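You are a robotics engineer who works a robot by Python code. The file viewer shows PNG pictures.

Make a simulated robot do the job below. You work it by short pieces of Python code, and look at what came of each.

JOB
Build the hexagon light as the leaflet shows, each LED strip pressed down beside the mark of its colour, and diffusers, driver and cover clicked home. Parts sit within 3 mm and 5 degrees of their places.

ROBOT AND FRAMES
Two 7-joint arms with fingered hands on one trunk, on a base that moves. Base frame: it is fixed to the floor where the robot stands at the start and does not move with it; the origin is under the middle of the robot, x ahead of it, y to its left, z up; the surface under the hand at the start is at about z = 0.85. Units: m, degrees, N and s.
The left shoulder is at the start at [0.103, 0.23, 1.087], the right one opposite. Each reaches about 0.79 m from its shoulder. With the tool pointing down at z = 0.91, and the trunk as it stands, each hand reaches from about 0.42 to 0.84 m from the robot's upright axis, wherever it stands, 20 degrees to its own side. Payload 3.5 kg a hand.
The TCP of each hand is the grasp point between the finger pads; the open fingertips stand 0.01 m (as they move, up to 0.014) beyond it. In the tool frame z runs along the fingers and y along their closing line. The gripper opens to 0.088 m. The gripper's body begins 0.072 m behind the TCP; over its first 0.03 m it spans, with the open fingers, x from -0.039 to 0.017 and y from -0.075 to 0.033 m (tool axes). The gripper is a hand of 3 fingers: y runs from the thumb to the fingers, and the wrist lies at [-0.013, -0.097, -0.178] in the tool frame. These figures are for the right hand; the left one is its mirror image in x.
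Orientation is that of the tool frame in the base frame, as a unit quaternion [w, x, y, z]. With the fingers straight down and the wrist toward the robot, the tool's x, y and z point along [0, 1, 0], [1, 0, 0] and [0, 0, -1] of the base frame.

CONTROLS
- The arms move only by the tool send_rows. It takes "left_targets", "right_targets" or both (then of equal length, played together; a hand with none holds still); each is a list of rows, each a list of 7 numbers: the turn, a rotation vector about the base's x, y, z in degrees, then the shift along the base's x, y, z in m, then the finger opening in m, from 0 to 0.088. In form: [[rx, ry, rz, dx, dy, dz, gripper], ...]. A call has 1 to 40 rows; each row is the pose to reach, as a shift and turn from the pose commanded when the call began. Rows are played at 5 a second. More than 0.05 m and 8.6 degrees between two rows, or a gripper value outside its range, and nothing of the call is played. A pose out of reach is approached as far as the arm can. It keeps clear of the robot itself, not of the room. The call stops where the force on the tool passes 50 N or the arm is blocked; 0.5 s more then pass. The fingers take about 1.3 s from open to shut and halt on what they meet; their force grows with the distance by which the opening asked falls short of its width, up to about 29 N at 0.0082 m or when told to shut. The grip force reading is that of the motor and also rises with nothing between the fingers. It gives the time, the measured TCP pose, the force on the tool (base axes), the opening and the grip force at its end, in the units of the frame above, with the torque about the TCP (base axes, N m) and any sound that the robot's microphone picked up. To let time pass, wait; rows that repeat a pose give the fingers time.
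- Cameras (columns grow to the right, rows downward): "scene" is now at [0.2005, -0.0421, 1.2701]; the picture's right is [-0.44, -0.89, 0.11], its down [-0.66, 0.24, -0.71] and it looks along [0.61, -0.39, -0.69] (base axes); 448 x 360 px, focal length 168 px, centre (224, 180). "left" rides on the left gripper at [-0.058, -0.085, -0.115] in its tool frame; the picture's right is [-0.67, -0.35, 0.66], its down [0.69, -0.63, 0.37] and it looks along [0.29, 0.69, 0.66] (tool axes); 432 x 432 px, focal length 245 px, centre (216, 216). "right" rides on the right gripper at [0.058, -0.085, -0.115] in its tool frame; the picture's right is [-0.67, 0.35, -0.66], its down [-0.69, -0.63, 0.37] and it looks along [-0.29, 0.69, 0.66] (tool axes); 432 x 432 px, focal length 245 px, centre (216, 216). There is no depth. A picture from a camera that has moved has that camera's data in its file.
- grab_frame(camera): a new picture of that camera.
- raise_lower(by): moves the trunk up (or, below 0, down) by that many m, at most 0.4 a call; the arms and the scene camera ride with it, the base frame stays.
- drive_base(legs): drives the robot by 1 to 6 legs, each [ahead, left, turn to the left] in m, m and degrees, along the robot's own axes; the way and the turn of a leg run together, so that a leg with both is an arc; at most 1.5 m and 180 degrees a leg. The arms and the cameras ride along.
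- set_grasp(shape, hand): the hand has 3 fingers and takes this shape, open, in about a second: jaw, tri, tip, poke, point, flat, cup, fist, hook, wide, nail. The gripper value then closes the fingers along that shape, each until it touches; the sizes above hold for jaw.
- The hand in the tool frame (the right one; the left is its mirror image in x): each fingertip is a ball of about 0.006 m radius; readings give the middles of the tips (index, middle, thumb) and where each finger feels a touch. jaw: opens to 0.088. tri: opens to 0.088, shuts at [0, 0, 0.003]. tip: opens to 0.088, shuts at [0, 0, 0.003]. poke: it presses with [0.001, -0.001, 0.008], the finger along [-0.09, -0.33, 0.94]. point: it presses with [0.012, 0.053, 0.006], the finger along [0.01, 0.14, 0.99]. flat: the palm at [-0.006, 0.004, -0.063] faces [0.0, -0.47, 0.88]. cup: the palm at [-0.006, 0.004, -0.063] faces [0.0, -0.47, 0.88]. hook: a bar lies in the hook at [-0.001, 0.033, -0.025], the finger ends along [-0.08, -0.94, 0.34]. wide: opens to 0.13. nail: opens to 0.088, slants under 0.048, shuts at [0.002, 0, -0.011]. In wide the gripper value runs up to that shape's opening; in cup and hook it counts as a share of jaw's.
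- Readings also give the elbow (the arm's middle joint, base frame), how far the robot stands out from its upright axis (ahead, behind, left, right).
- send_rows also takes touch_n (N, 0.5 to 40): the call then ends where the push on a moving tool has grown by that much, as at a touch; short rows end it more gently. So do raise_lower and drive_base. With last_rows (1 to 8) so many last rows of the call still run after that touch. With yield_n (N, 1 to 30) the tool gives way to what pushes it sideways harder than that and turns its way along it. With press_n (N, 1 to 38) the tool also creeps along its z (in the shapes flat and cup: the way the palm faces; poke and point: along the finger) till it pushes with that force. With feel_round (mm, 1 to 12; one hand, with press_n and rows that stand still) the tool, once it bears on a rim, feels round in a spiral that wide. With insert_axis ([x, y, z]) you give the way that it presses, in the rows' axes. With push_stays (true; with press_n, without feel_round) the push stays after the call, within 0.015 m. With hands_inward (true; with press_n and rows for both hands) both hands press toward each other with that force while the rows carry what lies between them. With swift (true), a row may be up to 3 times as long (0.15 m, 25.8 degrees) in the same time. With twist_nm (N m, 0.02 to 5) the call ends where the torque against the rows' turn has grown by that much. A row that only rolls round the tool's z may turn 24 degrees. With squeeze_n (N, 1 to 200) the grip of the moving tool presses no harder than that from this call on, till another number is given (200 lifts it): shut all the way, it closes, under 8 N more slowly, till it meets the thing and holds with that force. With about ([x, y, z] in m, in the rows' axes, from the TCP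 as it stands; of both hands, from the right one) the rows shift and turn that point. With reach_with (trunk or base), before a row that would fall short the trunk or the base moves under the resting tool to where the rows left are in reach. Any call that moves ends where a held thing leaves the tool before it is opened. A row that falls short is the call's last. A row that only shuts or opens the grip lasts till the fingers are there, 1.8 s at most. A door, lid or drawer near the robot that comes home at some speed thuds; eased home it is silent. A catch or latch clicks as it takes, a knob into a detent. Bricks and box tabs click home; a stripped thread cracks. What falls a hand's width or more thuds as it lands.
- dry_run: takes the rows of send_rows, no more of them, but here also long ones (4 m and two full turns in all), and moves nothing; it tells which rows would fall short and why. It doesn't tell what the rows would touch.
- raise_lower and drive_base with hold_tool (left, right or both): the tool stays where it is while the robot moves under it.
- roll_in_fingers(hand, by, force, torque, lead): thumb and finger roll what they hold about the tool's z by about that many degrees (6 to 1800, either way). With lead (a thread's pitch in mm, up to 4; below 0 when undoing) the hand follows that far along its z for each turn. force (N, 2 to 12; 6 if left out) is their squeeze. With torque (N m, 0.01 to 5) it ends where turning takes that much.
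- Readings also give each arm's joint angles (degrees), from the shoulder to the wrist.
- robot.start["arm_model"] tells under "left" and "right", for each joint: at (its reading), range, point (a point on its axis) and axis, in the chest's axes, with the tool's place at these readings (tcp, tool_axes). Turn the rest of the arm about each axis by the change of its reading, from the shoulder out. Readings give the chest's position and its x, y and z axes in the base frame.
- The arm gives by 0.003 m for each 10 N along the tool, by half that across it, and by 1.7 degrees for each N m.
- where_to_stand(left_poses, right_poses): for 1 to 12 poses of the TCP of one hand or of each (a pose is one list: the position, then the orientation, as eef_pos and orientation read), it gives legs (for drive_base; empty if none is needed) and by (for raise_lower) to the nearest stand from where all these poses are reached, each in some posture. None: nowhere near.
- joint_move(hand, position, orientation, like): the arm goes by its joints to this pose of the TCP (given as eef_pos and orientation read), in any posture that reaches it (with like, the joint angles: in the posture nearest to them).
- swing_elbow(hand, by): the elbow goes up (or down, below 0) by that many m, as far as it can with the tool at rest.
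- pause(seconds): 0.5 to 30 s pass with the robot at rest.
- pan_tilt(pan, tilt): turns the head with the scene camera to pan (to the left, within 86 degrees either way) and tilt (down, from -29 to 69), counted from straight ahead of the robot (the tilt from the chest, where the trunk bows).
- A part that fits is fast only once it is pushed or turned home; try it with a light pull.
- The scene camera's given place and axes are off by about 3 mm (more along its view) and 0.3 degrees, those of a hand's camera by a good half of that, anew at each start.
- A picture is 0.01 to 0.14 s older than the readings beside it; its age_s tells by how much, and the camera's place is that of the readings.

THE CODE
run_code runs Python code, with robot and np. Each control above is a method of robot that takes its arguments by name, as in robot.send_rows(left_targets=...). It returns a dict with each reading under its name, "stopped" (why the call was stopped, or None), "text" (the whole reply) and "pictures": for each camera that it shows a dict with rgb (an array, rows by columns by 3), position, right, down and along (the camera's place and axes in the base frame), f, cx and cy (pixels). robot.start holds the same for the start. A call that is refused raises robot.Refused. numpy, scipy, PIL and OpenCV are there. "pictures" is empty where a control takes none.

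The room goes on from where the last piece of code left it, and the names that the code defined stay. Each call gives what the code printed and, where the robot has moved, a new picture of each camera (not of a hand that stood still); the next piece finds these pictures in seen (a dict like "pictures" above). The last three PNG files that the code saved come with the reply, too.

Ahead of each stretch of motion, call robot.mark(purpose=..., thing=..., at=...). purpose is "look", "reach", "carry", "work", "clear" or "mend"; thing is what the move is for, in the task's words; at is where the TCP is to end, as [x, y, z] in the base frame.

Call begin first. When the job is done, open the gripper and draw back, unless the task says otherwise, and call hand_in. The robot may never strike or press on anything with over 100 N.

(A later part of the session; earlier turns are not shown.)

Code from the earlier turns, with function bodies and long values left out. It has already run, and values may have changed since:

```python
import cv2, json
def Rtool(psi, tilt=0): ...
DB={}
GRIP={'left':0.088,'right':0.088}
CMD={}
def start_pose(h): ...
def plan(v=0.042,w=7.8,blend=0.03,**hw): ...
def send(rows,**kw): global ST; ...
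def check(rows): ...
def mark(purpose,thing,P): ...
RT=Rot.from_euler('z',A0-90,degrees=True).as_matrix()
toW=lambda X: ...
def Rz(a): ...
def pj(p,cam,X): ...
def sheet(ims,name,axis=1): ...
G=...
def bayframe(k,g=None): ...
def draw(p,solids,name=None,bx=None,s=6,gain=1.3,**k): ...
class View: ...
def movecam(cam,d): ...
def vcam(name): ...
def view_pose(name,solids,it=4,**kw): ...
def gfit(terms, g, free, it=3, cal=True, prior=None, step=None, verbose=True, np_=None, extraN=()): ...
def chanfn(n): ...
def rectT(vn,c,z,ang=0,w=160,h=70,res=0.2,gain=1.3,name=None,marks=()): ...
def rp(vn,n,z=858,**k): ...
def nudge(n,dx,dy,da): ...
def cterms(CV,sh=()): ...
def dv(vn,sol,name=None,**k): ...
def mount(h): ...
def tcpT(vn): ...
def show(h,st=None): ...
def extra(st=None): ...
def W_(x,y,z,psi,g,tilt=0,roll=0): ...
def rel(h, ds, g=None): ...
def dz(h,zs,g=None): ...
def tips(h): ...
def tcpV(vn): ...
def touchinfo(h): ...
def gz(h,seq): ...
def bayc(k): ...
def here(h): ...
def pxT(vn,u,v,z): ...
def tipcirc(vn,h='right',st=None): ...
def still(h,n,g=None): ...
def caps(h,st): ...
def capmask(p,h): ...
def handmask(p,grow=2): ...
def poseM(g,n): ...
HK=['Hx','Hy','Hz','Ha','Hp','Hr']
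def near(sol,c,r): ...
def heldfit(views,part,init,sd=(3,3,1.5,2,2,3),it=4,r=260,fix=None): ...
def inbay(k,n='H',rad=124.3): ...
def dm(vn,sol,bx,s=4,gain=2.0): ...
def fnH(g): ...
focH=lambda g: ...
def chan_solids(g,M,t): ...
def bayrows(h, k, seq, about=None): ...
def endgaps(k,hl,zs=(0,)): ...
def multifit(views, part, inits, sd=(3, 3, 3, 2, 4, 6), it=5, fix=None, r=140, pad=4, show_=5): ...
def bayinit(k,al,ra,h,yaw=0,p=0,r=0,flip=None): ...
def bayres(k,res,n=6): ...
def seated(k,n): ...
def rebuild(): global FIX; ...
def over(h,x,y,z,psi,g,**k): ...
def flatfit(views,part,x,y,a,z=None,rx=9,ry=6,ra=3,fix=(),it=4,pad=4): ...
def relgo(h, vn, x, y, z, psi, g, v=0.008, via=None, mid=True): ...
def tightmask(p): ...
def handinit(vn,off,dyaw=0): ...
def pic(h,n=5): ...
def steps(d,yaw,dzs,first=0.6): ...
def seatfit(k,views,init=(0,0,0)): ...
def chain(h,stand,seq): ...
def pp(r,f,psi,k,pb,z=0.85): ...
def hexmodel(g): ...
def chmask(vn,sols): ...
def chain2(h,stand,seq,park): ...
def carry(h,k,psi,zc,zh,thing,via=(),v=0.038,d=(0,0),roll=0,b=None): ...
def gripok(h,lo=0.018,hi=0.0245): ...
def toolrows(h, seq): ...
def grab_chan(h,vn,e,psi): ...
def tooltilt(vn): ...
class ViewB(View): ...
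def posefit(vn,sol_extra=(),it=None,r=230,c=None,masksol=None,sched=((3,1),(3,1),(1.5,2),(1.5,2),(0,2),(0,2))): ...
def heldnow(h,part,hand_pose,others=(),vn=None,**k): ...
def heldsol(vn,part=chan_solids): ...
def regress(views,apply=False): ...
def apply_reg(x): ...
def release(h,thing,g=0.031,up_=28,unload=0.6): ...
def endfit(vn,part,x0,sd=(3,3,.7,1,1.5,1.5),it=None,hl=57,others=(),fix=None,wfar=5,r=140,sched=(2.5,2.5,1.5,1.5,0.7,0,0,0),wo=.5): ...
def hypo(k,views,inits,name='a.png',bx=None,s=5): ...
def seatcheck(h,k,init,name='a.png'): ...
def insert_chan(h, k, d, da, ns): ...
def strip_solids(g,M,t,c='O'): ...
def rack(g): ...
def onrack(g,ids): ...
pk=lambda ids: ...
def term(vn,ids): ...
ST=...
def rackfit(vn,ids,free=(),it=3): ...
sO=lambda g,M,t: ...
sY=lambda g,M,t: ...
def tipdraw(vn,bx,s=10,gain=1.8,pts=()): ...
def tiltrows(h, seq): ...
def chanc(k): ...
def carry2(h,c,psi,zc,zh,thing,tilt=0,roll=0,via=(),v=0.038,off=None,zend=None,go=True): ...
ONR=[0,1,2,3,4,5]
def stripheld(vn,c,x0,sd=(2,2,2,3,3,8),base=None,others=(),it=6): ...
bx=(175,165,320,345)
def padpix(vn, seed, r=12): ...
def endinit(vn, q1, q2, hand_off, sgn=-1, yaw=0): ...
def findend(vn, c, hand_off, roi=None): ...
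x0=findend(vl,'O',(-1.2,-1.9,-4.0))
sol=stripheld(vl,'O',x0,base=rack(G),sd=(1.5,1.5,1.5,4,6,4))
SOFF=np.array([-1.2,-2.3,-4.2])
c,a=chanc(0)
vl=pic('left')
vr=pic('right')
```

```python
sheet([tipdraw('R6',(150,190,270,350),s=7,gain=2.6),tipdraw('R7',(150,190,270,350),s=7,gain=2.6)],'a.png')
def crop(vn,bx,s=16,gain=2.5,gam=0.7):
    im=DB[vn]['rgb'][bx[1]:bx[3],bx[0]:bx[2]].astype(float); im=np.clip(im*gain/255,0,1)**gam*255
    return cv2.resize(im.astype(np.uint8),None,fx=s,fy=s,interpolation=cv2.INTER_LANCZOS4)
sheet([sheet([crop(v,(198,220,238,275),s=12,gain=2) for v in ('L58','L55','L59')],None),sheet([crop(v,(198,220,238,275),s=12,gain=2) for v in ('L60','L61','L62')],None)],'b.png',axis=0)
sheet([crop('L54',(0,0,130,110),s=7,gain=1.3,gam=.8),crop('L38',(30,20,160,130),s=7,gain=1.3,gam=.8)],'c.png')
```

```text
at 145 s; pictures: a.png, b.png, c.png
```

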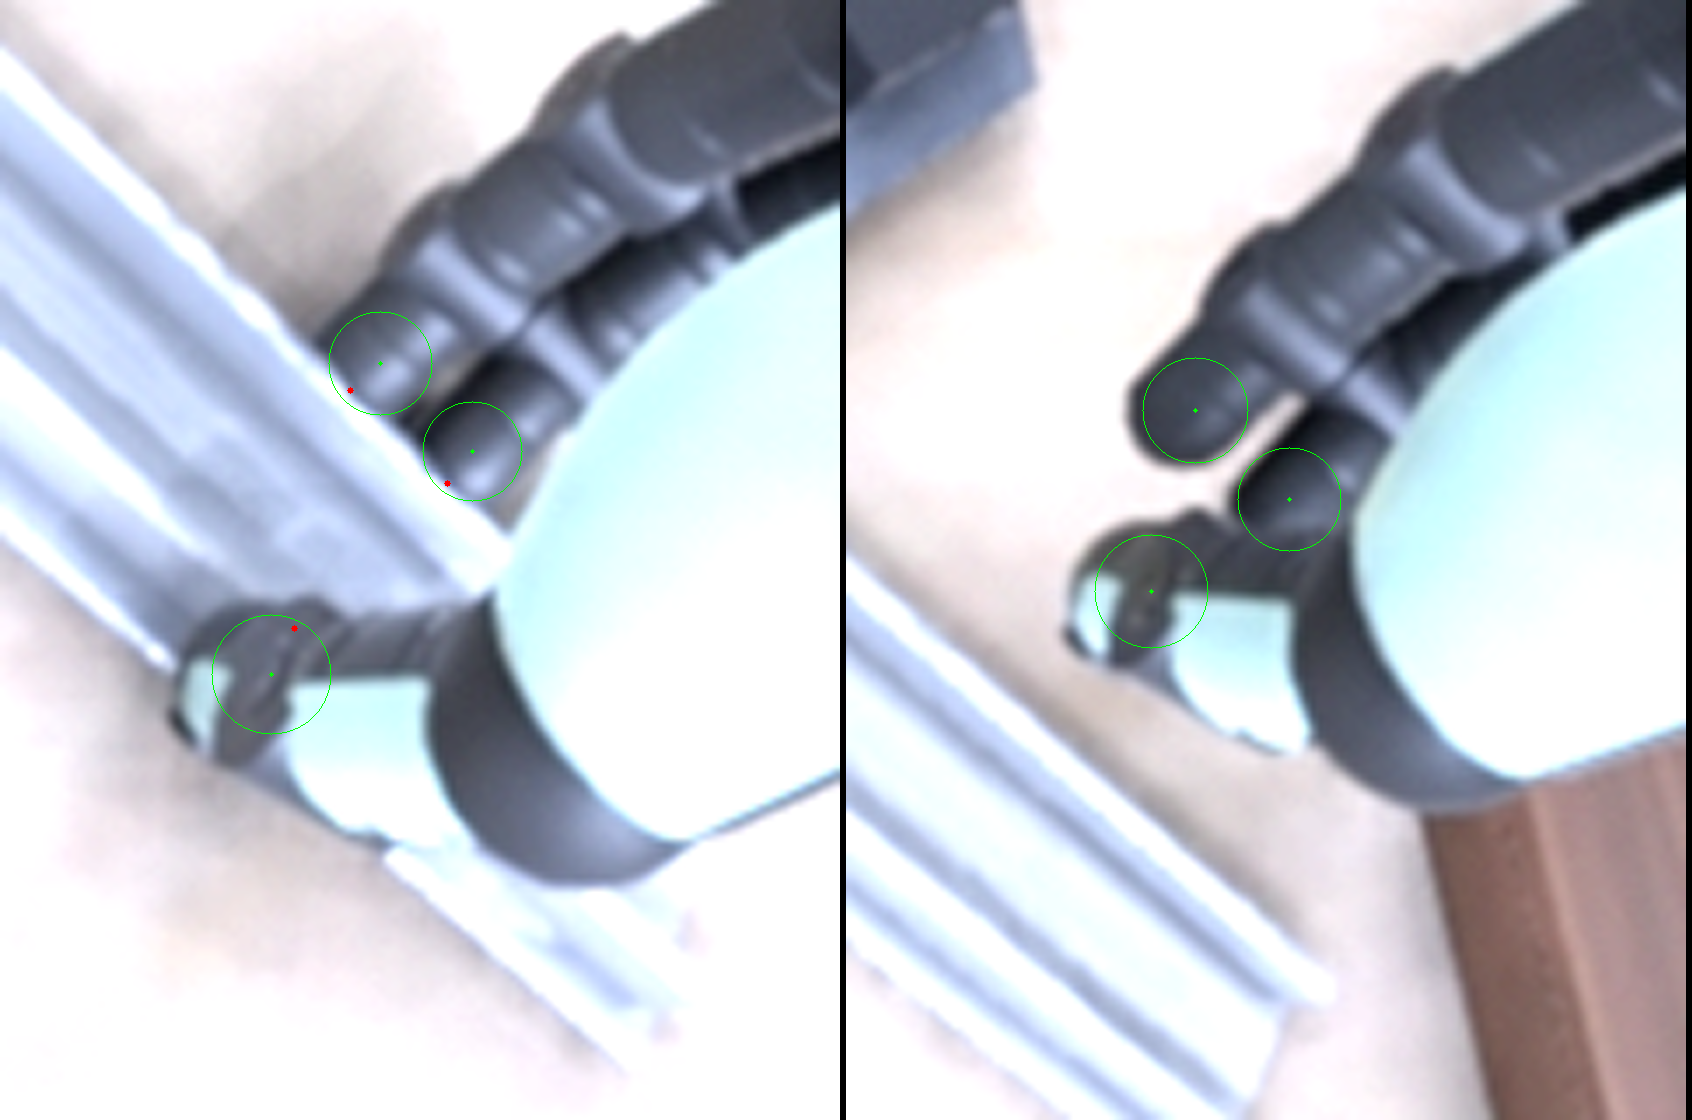

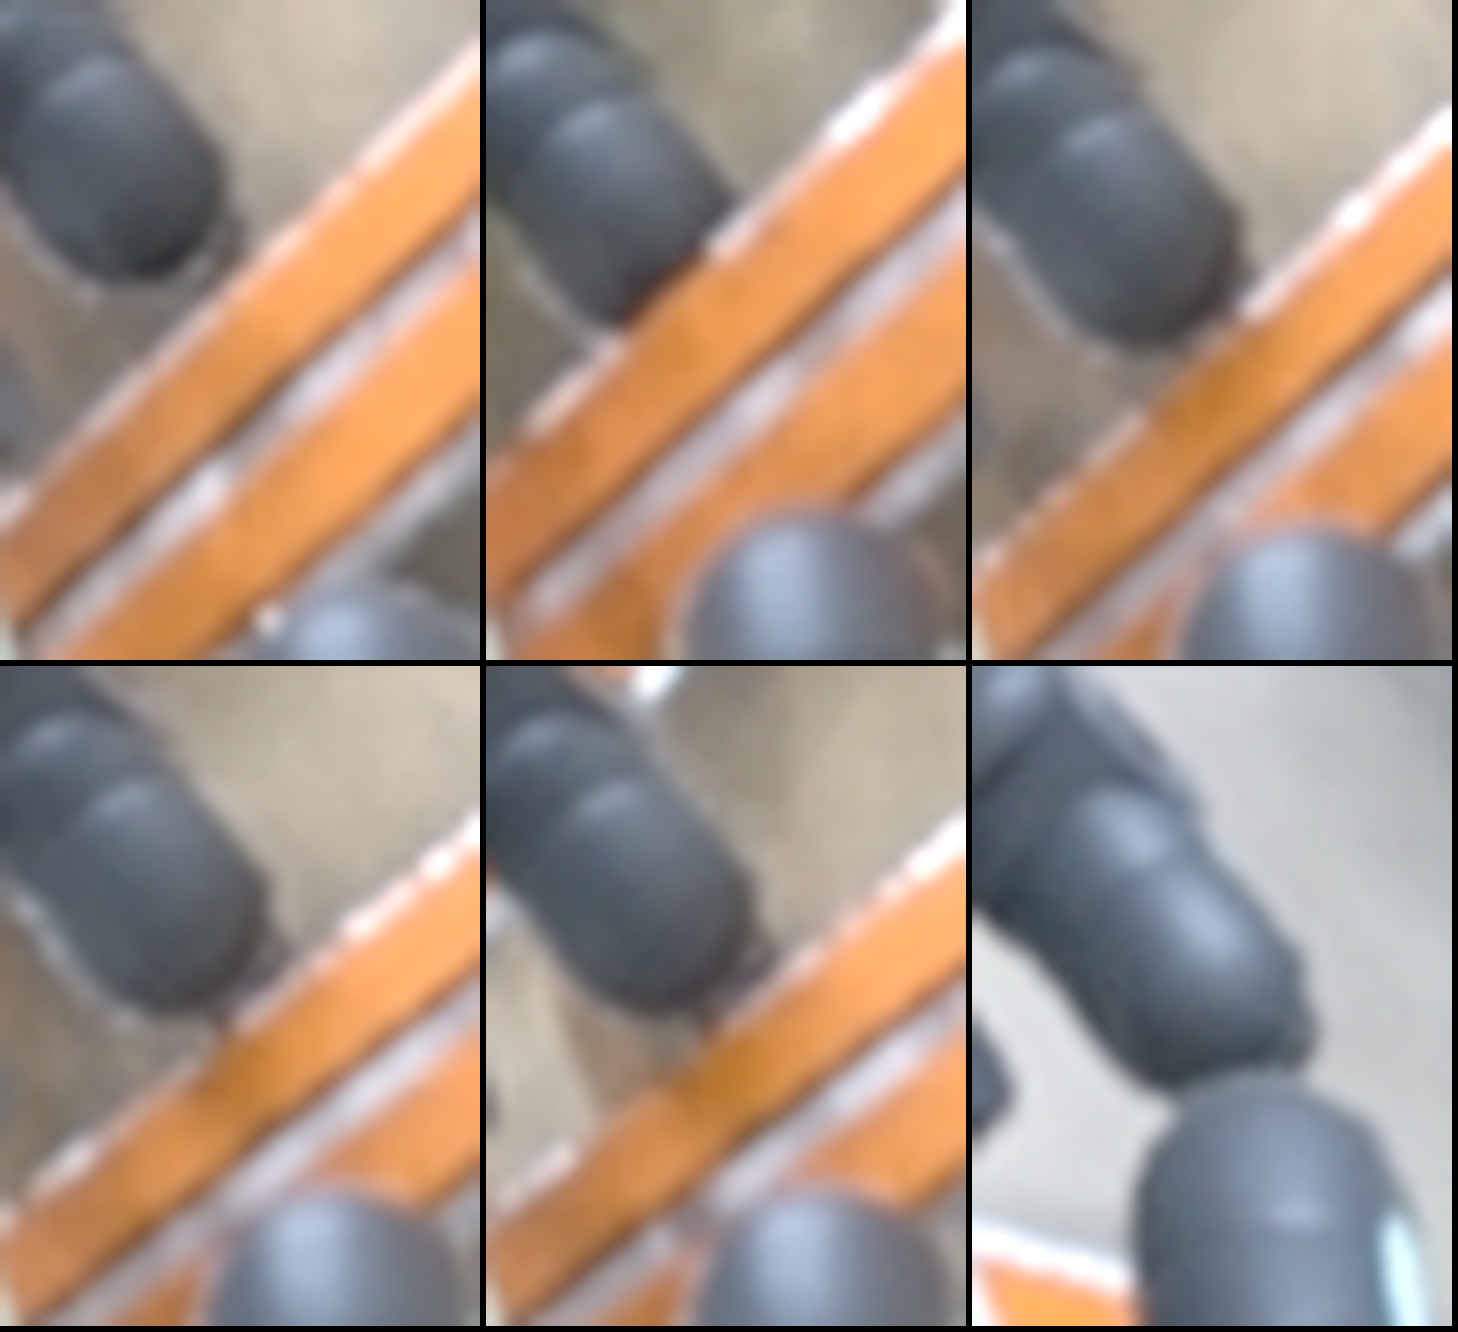

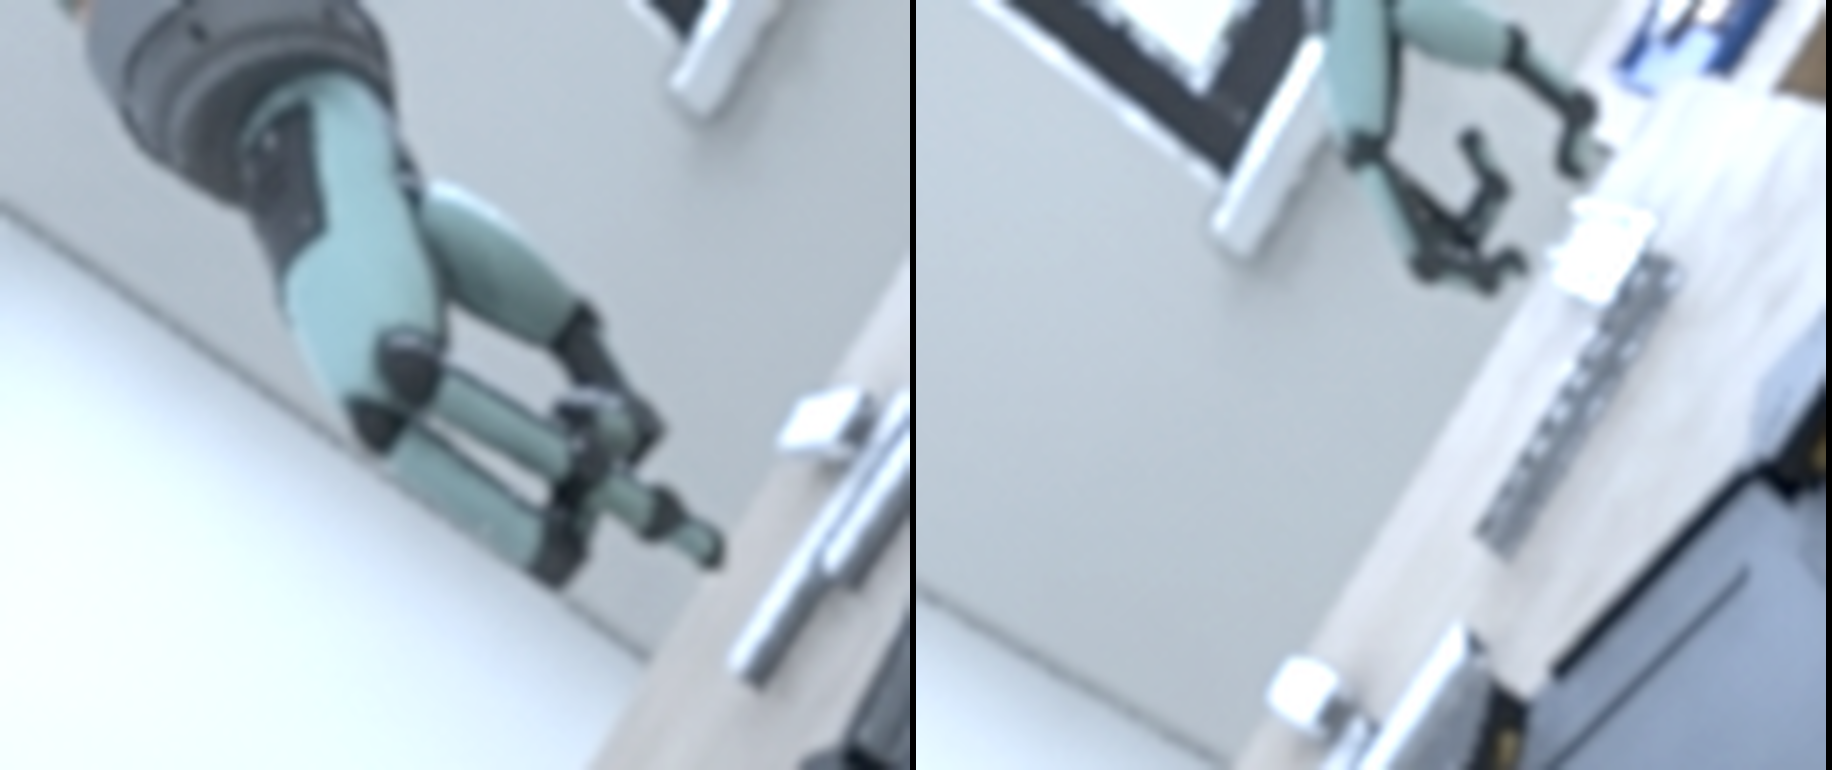

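```python
posefit('L62',c=np.array([-80,60,865.]),r=300); print(tcpV('L62')[0])
zt=G['zt']; p0=pxT('L62',304,295.5,zt+1.1); p1=pxT('L62',298,324,zt+1.1); p2=pxT('L62',242,278,zt+1.1); print(p0,p1,p2)
a=np.degrees(np.arctan2(*(p2-p0)[1::-1])); c=(p0+p1)/2+Rz(a)@[56.5,0,0]; print(c,a)
e,sol=flatfit(['L62'],sO,c[0],c[1],a,z=zt,rx=4,ry=3,ra=4,fix=[])
sheet([dv('L62',sol+hexmodel(G),s=6,gain=1.6,bx=(170,200,350,360)),rectT('S%d'%0 if False else pic('scene'),e[:2],zt,0,w=160,h=160,res=.2,gain=1.4)],'a.png')
```

```text
[-139.8722  105.7186  897.4333]
[-144.7723   71.3737  849.9905] [-163.1198   70.5362  849.9905] [-148.4881  121.2947  849.9905]
[-158.1399  127.2991  849.9905] 94.25679642722636
fit [-158.74  126.79   94.74] last [ 0. -0.  0.] rms [6.9]
at 145 s; pictures: a.png
```

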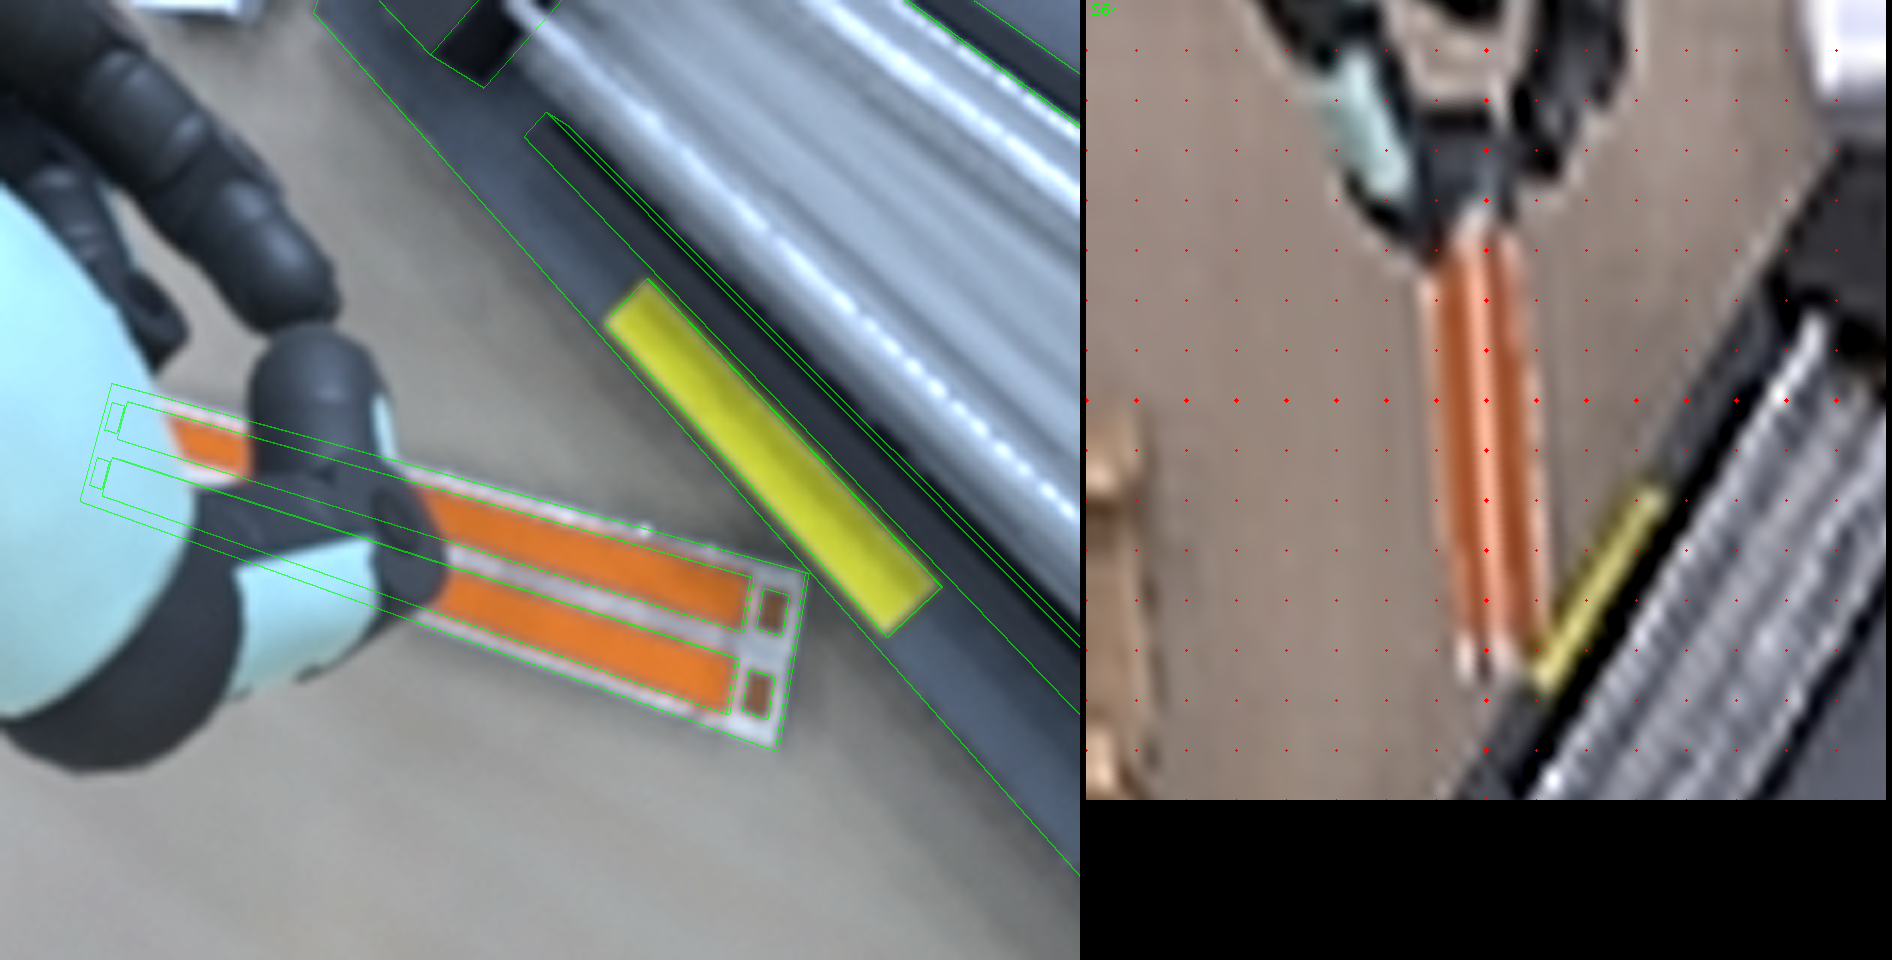

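```python
def tcpfor(h,c,psi,off):
    o=RT.T@Rtool(psi)@np.array([off[0],off[1],0.]); return c[0]-o[0],c[1]-o[1]
eS=e.copy(); psi=eS[2]-180; x,y=tcpfor('left',eS,psi,(-0.5,-1.5))
mark('mend','orange LED strip',toW([x,y,845]))
rows=plan(v=0.02,blend=0.012,left=[W_(x,y,876,psi,0.026),W_(x,y,856,psi,0.026)]); o=check(rows)
if 'every row' in o['text']:
    send(rows); vl=pic('left'); print(vl); posefit(vl,c=np.array([-80,60,865.]),r=300); print(tcpV(vl)[0])
    e,sol=flatfit([vl],sO,*eS,z=zt,rx=0,fix=[])
    sheet([dv(vl,sol+hexmodel(G),s=6,gain=1.6,bx=(170,150,350,360))],'a.png')
```

```text
9 rows; every row is in reach
left cam [-156.1  127.5  856.4] rd [-157.6  127.2  855.1] psi -85.02 zax [ 0.17 -0.06] w 0.0249 ff 0.1 F [-0.4  0.1  0.1] Tq [-0.03  0.02  0.01] q [84, 37, -48, 53, 127, -91, -32] stop None t 148.0
L65
[-156.0499  127.4102  854.6767]
fit [-158.45  126.53   94.87] last [ 0.   -0.   -0.01] rms [6.2]
at 148 s; pictures: scene, left, a.png
```

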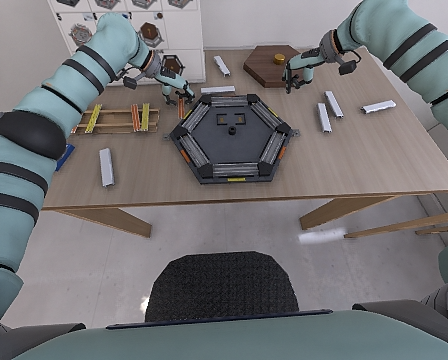

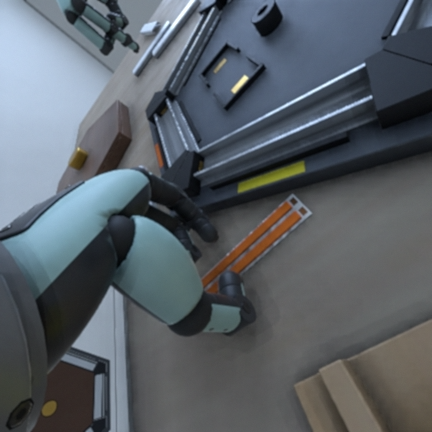

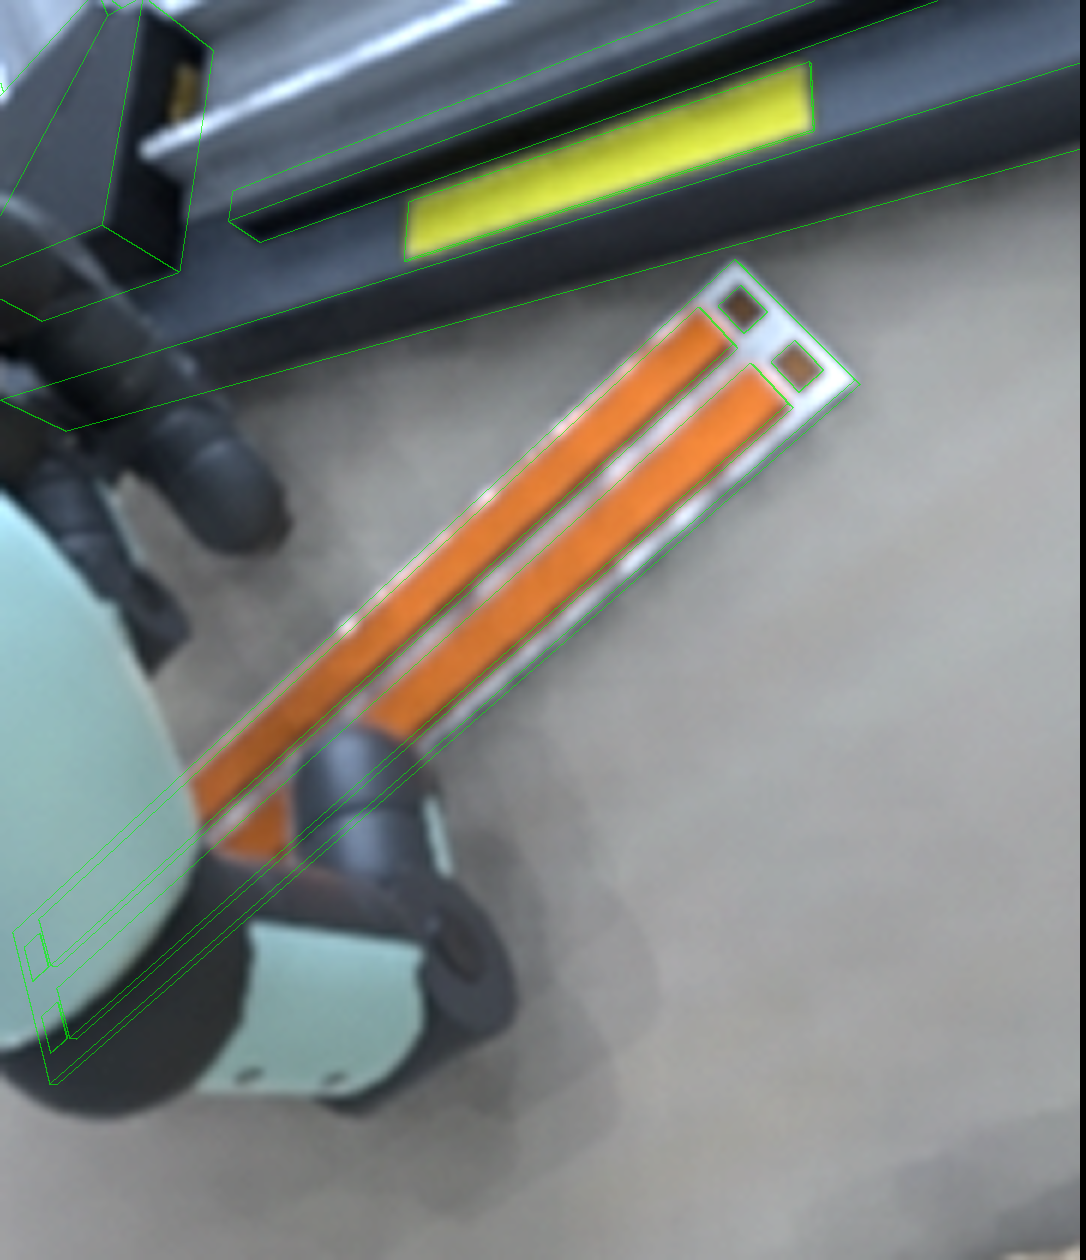

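```python
x,y=tcpfor('left',e,e[2]-180,(-0.5,-1.5))
rows=relgo('left',vl,x,y,845.2,e[2]-180,0.0235,v=0.005,mid=False); send(rows)
send(gz('left',[(-0.8,0.0235)]*3+[(-0.8,0.0)]),press_n=3,squeeze_n=5); print(ST['left_fingertips'])
vl=pic('left'); print(vl); posefit(vl,sO(G,Rz(e[2]),np.array([e[0],e[1],zt])),c=np.array([-80,60,865.]),r=300); print(tcpV(vl)[0])
x0=findend(vl,'O',(-0.5,-1.9,-4.5))
sol=stripheld(vl,'O',x0,base=[],sd=(1.5,1.5,1.5,4,6,4)); print([round(float(G[k]),2) for k in HK])
sheet([dv(vl,sol,s=6,gain=1.7,bx=bx,plain=True),dv(vl,sol,s=6,gain=1.7,bx=bx)],'a.png')
sheet([crop(v,(198,220,238,275),s=12,gain=2) for v in ('L59','L61',vl)],'b.png')
```

```text
left cam [-158.   126.6  845.6] rd [-159.   126.3  846.5] psi -85.13 zax [0.16 0.  ] w 0.0249 ff 0.1 F [-0.3 -0.1  0.1] Tq [0.   0.02 0.04] q [83, 37, -48, 54, 126, -90, -33] stop None t 148.8
left cam [-157.   125.9  845.5] rd [-158.   126.8  844.4] psi -85.04 zax [0.17 0.06] w 0.0163 ff 5.2 F [ 0.7 -0.7  4.5] Tq [-0.01 -0.01 -0.02] q [83, 37, -48, 53, 126, -90, -33] stop None t 150.1
    {'left_mean force': [-0.36, -0.43, 3.64], 'left_touch': [[-0.0024, 0.0086, -0.0062], None, [-0.0014, -0.0099, -0.0066]], 'right_mean force': [-0.02, 0.0, -0.13]}
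[[-0.002, 0.0129, -0.0105], [0.0065, -0.0035, -0.0387], [-0.0014, -0.0147, -0.0107]]
L66
[-156.0445  126.3743  844.6688]
search 0.98 [-158.2  128.7  849.2  -85.    -1.     0. ]
   in hand [ 0.25 -1.33 -4.16] yaw -0.77 last [-0.04  0.    0.05 -0.03 -0.05 -0.07] sd [0.24 0.14 0.29 0.38 0.46 0.69]
[-157.42, 126.51, 848.82, -85.76, -0.49, -0.49]
at 150 s; pictures: scene, left, a.png, b.png
```

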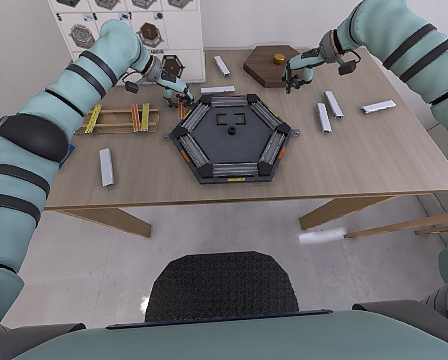

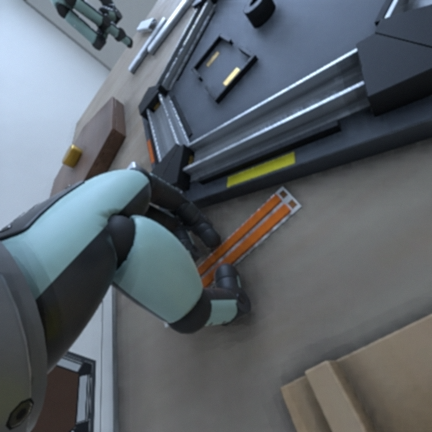

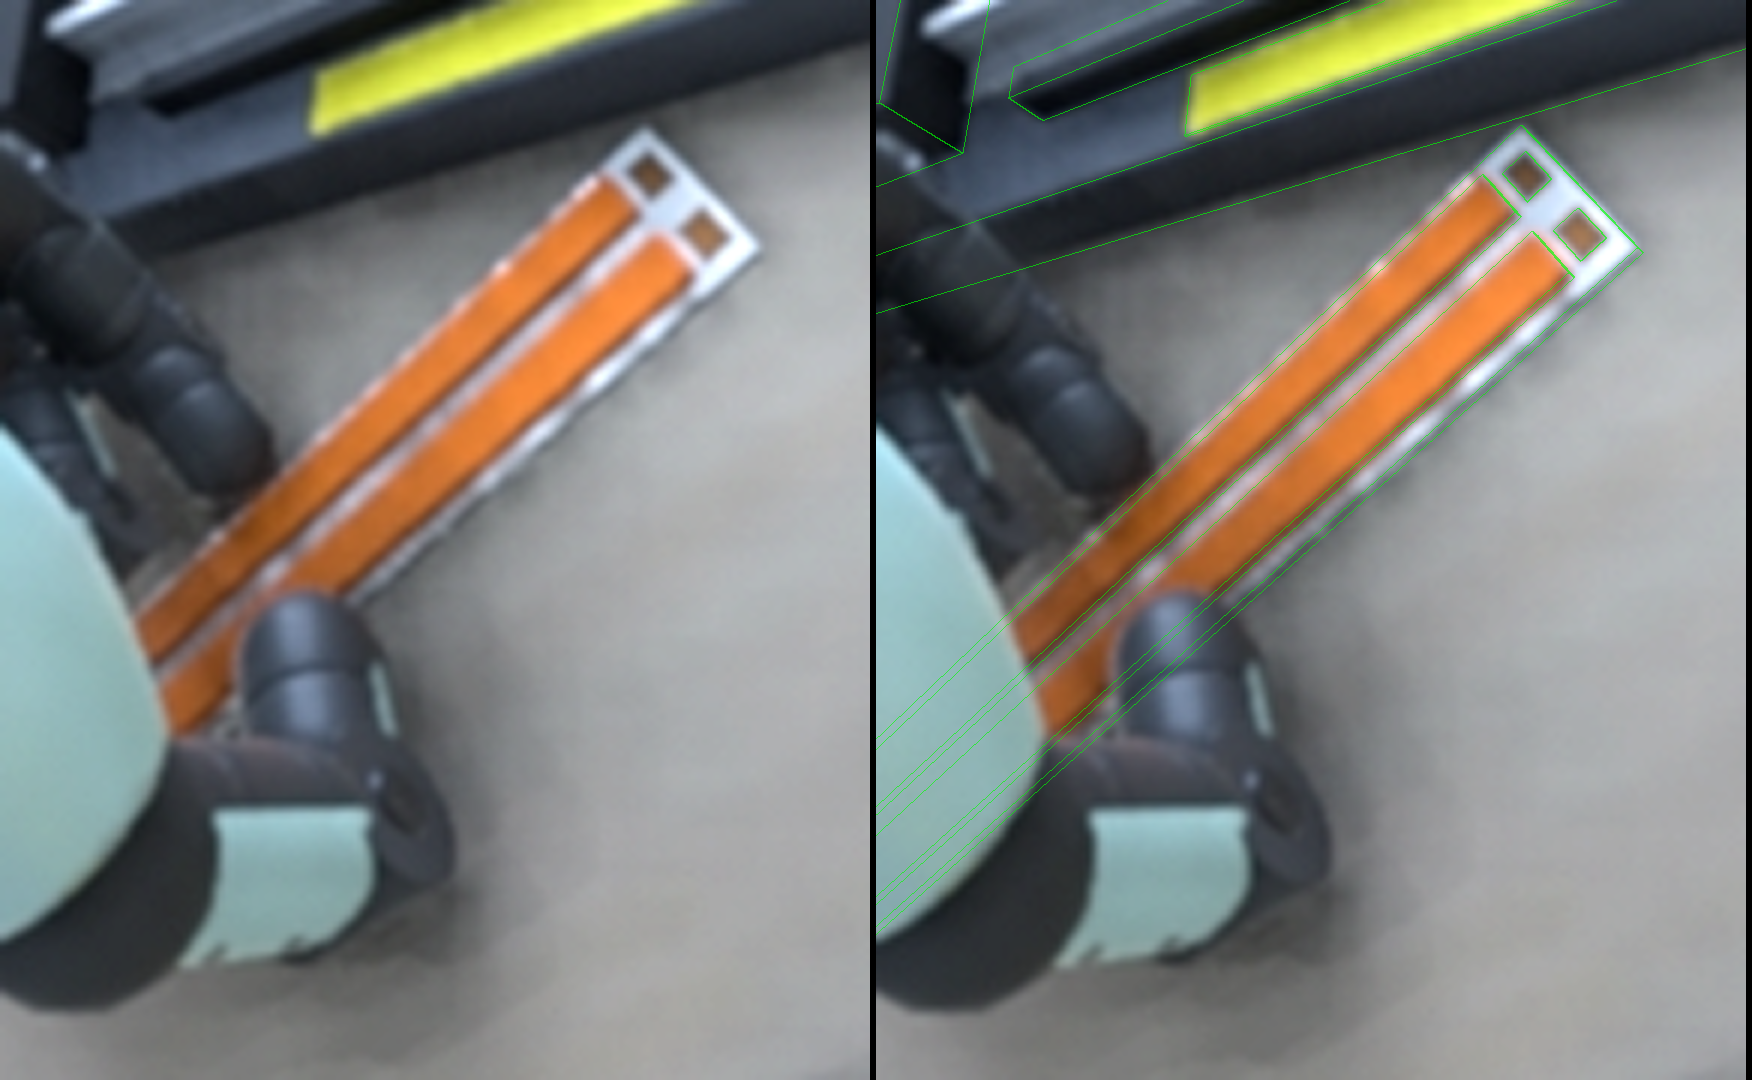

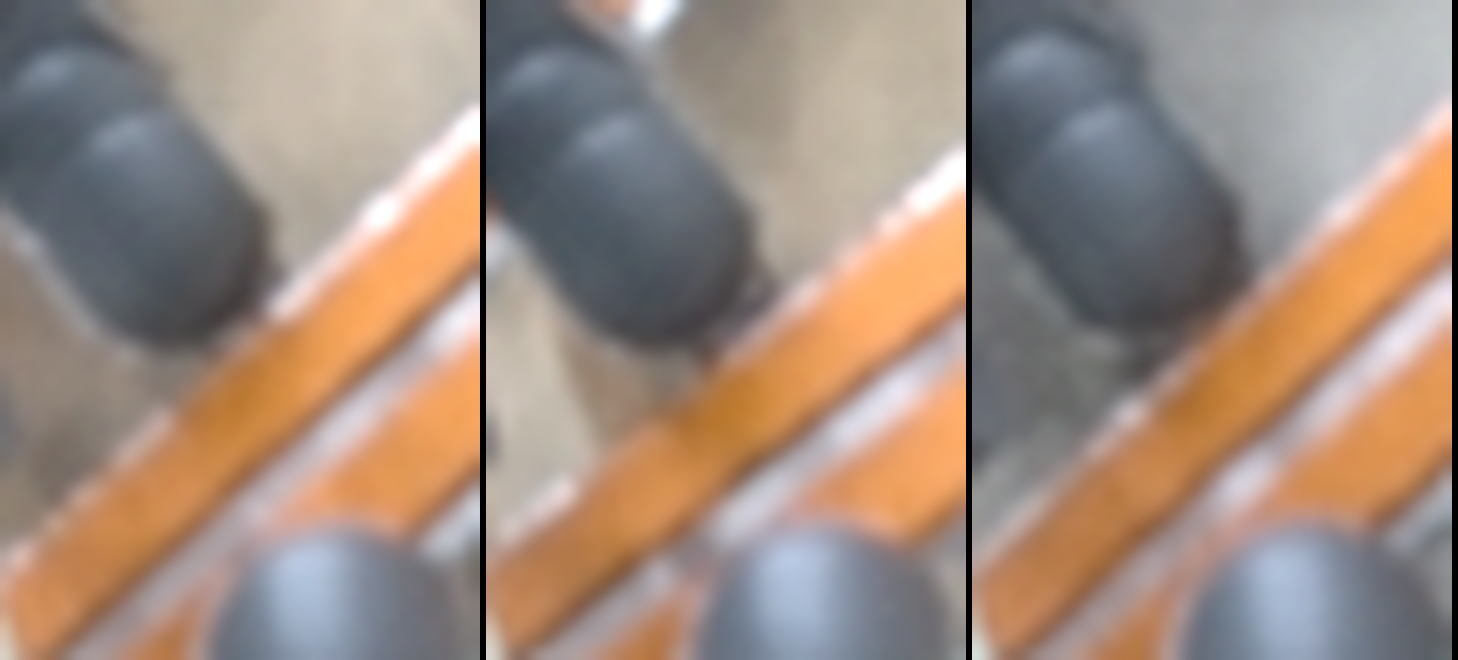

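```python
c,a=chanc(0); mark('carry','orange LED strip',toW([c[0],c[1],868]))
send(gz('left',[(4,0),(8,0),(8,0),(8,0)])); print(ST['left_fingertips'])
def look_held(c,off=(-0.5,-1.9,-4.3),others=(),name='a.png',cc=None,r=300):
    vl=pic('left'); x0=findend(vl,c,off); M,t=poseM(dict(zip(HK,x0)),'H'); s0=strip_solids(G,M,t,c)
    posefit(vl,s0,c=cc,r=r); x0=findend(vl,c,off)
    on=[pic(o) for o in others]
    for o in on: posefit(o,s0,c=tcpV(vl)[0])
    sol=stripheld(vl,c,x0,sd=(1.5,1.5,1.5,4,6,4),others=on); print(vl,on,'tcp',tcpV(vl)[0].round(2),[round(float(G[k]),2) for k in HK])
    bx=(175,165,320,345)
    sheet([dv(vl,sol,s=5,gain=1.7,bx=bx,plain=True),dv(vl,sol,s=5,gain=1.7,bx=bx),crop(vl,(198,220,238,275),s=12,gain=2)],name); return vl,on,sol
vl,_,sol=look_held('O',cc=np.array([-80,60,865.]))
```

```text
left cam [-158.4  127.2  851.4] rd [-160.3  126.9  851.6] psi -85.16 zax [ 0.19 -0.03] w 0.0136 ff 4.7 F [0.9 0.4 0.5] Tq [-0.01 -0.    0.04] q [83, 37, -48, 54, 126, -91, -32] stop None t 151.1
    {'left_mean force': [-0.14, -0.03, -0.14], 'left_touch': [[0.0006, 0.0077, -0.0059], None, [0.0001, -0.0109, -0.0049]], 'right_mean force': [-0.33, 0.09, -0.07]}
[[-0.0027, 0.0117, -0.0103], [0.0064, -0.0022, -0.0464], [-0.0025, -0.0152, -0.0113]]
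search 0.98 [-161.5  129.4  855.7  -85.2    3.     0. ]
search 0.98 [-160.4  126.3  855.3  -85.     3.     0. ]
   in hand [-0.09 -3.02 -4.59] yaw -1.04 last [ 0.11  0.01 -0.15  0.08  0.09  0.1 ] sd [0.33 0.1  0.42 0.51 0.67 0.69]
L67 [] tcp [-157.52  127.02  851.04] [-160.55, 126.67, 855.61, -86.06, 2.48, -0.1]
at 151 s; pictures: scene, left, a.png
```

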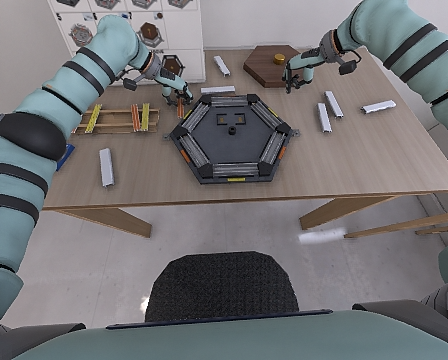

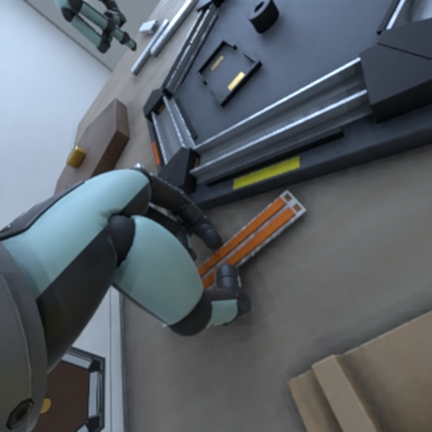

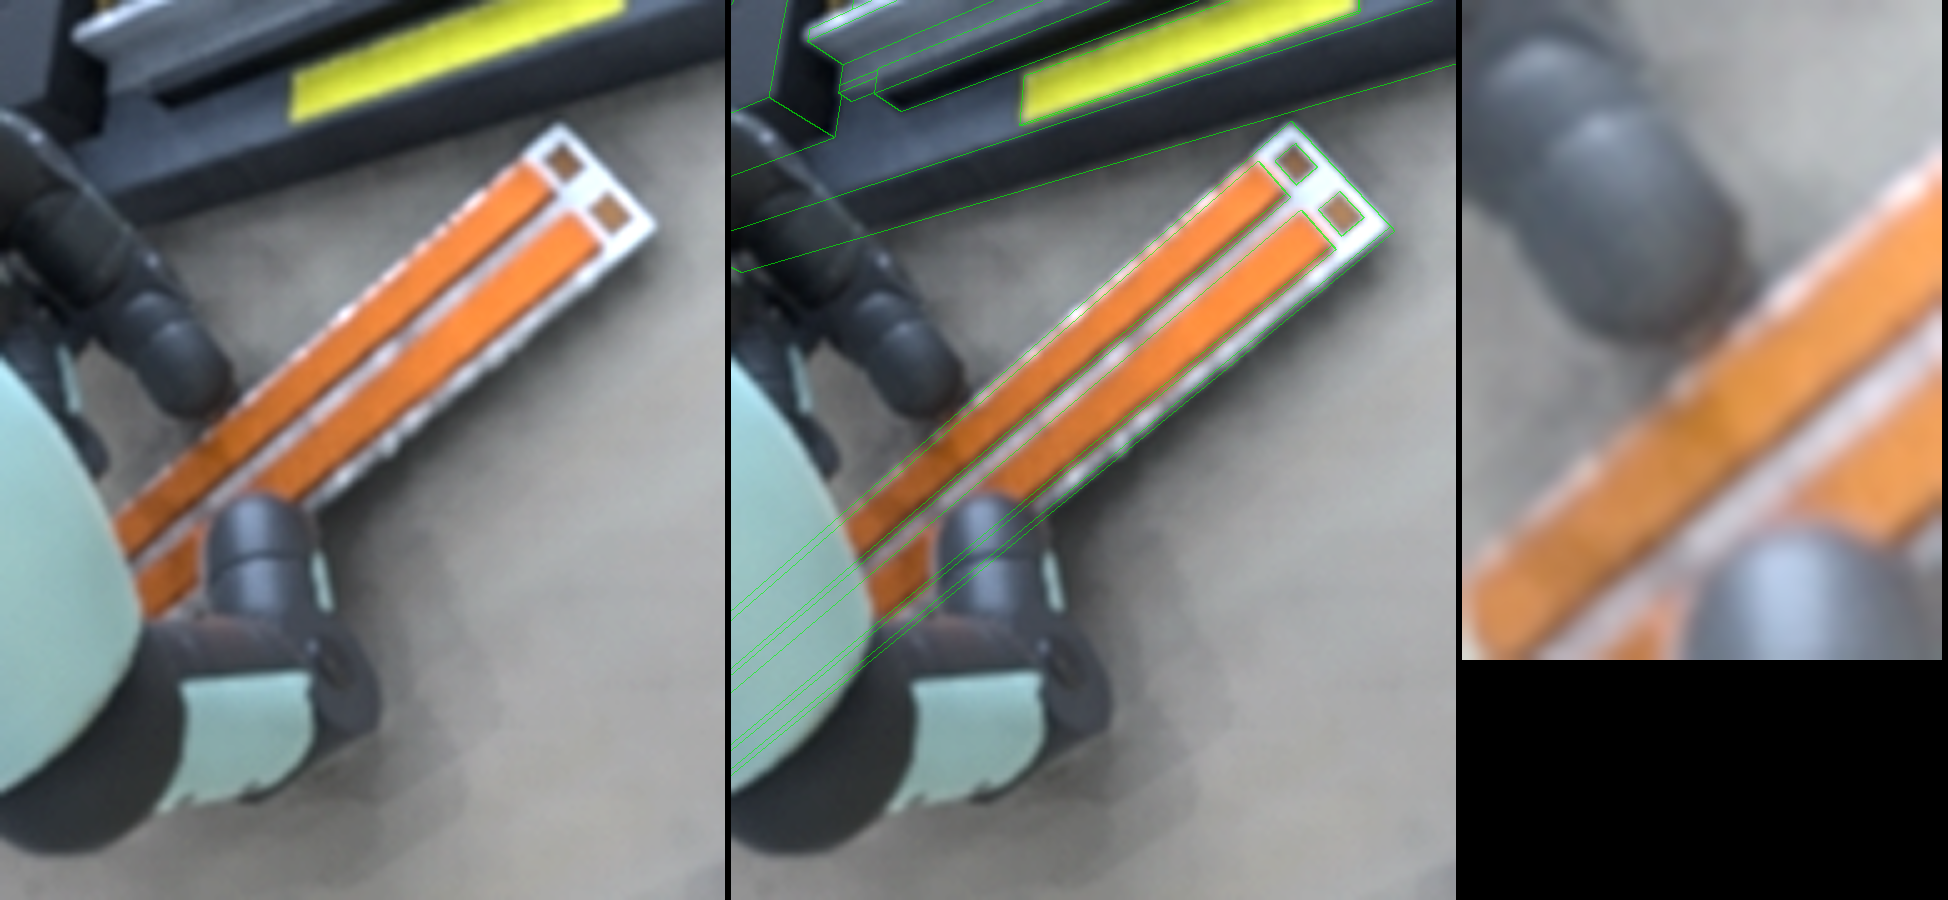

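```python
def carry3(h,c,psi,zc,zh,thing,off,tilt=0,roll=0,via=(),v=0.024,w=6.5,zend=None,go=True,lift=(3,9)):
    P,a=here(h); R0=start_pose(h)[1]
    Rf=RT.T@W_(0,0,0,psi,0,tilt,roll)[1]; o=Rf@np.array(off,float); x,y=c[0]-o[0],c[1]-o[1]
    CMD[h]=(toW(P+[0,0,lift[-1]]),R0)
    try: rows=plan(v=v,w=w,blend=0.012,**{h:[(toW([P[0],P[1],zc]),R0,0)]+list(via)+[W_(x,y,zc,psi,0,tilt,roll),W_(x,y,zh+1,psi,0,tilt,roll)]})
    finally: CMD.pop(h)
    R_=np.array(rows[h+'_targets']); R_[:,5]+=lift[-1]/1000
    # ease out: the last row is split in two
    mid=R_[-1]*.72+R_[-2]*.28; last=R_[-1].copy(); last[5]-=.001
    rows={h+'_targets':dz(h,list(lift))[h+'_targets']+R_[:-1].tolist()+[mid.tolist(),last.tolist()]}
    o=check(rows)
    if 'every row' not in o['text'] or not go: return False
    mark('carry',thing,toW([x,y,zend or zh-14])); send(rows); return ST['stopped'] is None
c,a=chanc(0)
ok=carry3('left',c,a+1.0,885,881,'orange LED strip',(-0.1,-2.8,-4.5),zend=868,lift=(4,12))
print(ST['left_fingertips'])
if ok: vl,on,sol=look_held('O',off=(-0.1,-2.8,-4.5),others=('right',))
```

```text
19 rows; every row is in reach
left cam [-159.   125.6  864.3] rd [-159.4  125.7  864. ] psi -85.07 zax [ 0.12 -0.02] w 0.0014 ff 0.0 F [-0.3  0.1 -0.3] Tq [-0.03 -0.   -0.03] q [84, 38, -47, 54, 127, -92, -30] stop stopped in row 4 (left hand): the held thing left the tool; the commanded pose is now the measured one t 152.2
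    {'stopped in row 4 (left hand)': 'the held thing left the tool; the commanded pose is now the measured one'}
[[-0.0029, 0.0049, -0.0098], [0.0072, -0.0023, -0.0401], [-0.0017, -0.0082, -0.012]]
at 152 s; pictures: scene, left
```

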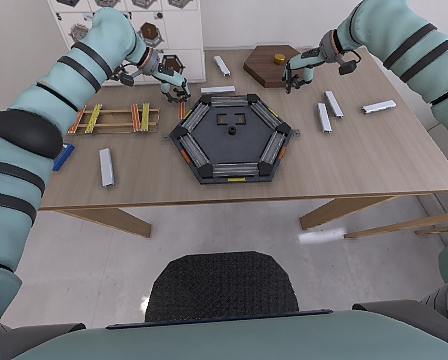

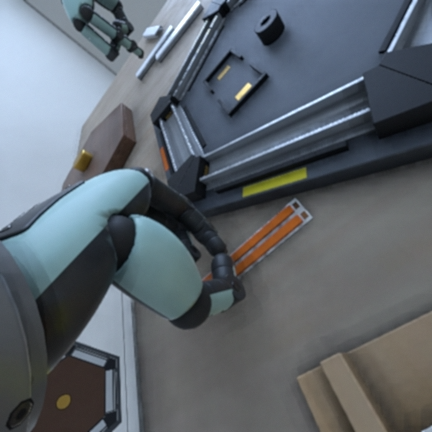

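```python
vl=pic('left'); posefit(vl,c=np.array([-80,60,865.]),r=300); print(vl,tcpV(vl)[0])
p0=pxT(vl,296,198,zt+1.1); p1=pxT(vl,313,216,zt+1.1); print(p0,p1)
c=(p0+p1)/2+Rz(94.5)@[56.5,0,0]
e,sol=flatfit([vl],sO,c[0],c[1],94.5,z=zt,rx=3,ry=3,ra=4,fix=[])
sheet([dv(vl,sol+hexmodel(G),s=5,gain=1.6,bx=(170,150,350,360))],'a.png')
x,y=tcpfor('left',e,e[2]-180,(-0.3,-1.5))
mark('mend','orange LED strip',toW([x,y,845]))
P,R=tcpV(vl); CMD['left']=(toW(P),RT@R); GRIP['left']=0.002
try: rows=plan(v=0.005,blend=0.003,left=[W_(x,y,853,e[2]-180,0.025),W_(x,y,845.2,e[2]-180,0.0235)])
finally: CMD.pop('left')
r=rows['left_targets']
for q in r[:-1]: q[6]=0.025
print(np.round(r,4)); send(rows)
```

```text
L68 [-158.9368  126.2205  863.3555]
[-144.9418   70.6795  849.9905] [-162.1273   69.5183  849.9905]
fit [-156.58  126.92   92.95] last [-0.    0.01  0.01] rms [5.8]
[[ 0.0461 -0.0122 -0.3732 -0.0001 -0.0007 -0.0019  0.025 ]
 [ 0.1382 -0.0365 -1.1196 -0.0003 -0.0022 -0.0057  0.025 ]
 [ 0.2221 -0.0586 -1.7987 -0.0005 -0.0035 -0.0096  0.025 ]
 [ 0.2498 -0.066  -2.0234 -0.0006 -0.0039 -0.0137  0.025 ]
 [ 0.2498 -0.066  -2.0234 -0.0006 -0.0039 -0.0167  0.025 ]
 [ 0.2498 -0.066  -2.0234 -0.0006 -0.0039 -0.0182  0.0235]]
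left cam [-155.4  126.2  846.2] rd [-154.6  126.5  845.4] psi -87.06 zax [-0.43 -0.15] w 0.0237 ff 0.0 F [0.4 0.4 0.3] Tq [ 0.03 -0.01 -0.01] q [84, 36, -47, 51, 126, -93, -34] stop None t 153.7
at 154 s; pictures: scene, left, a.png
```

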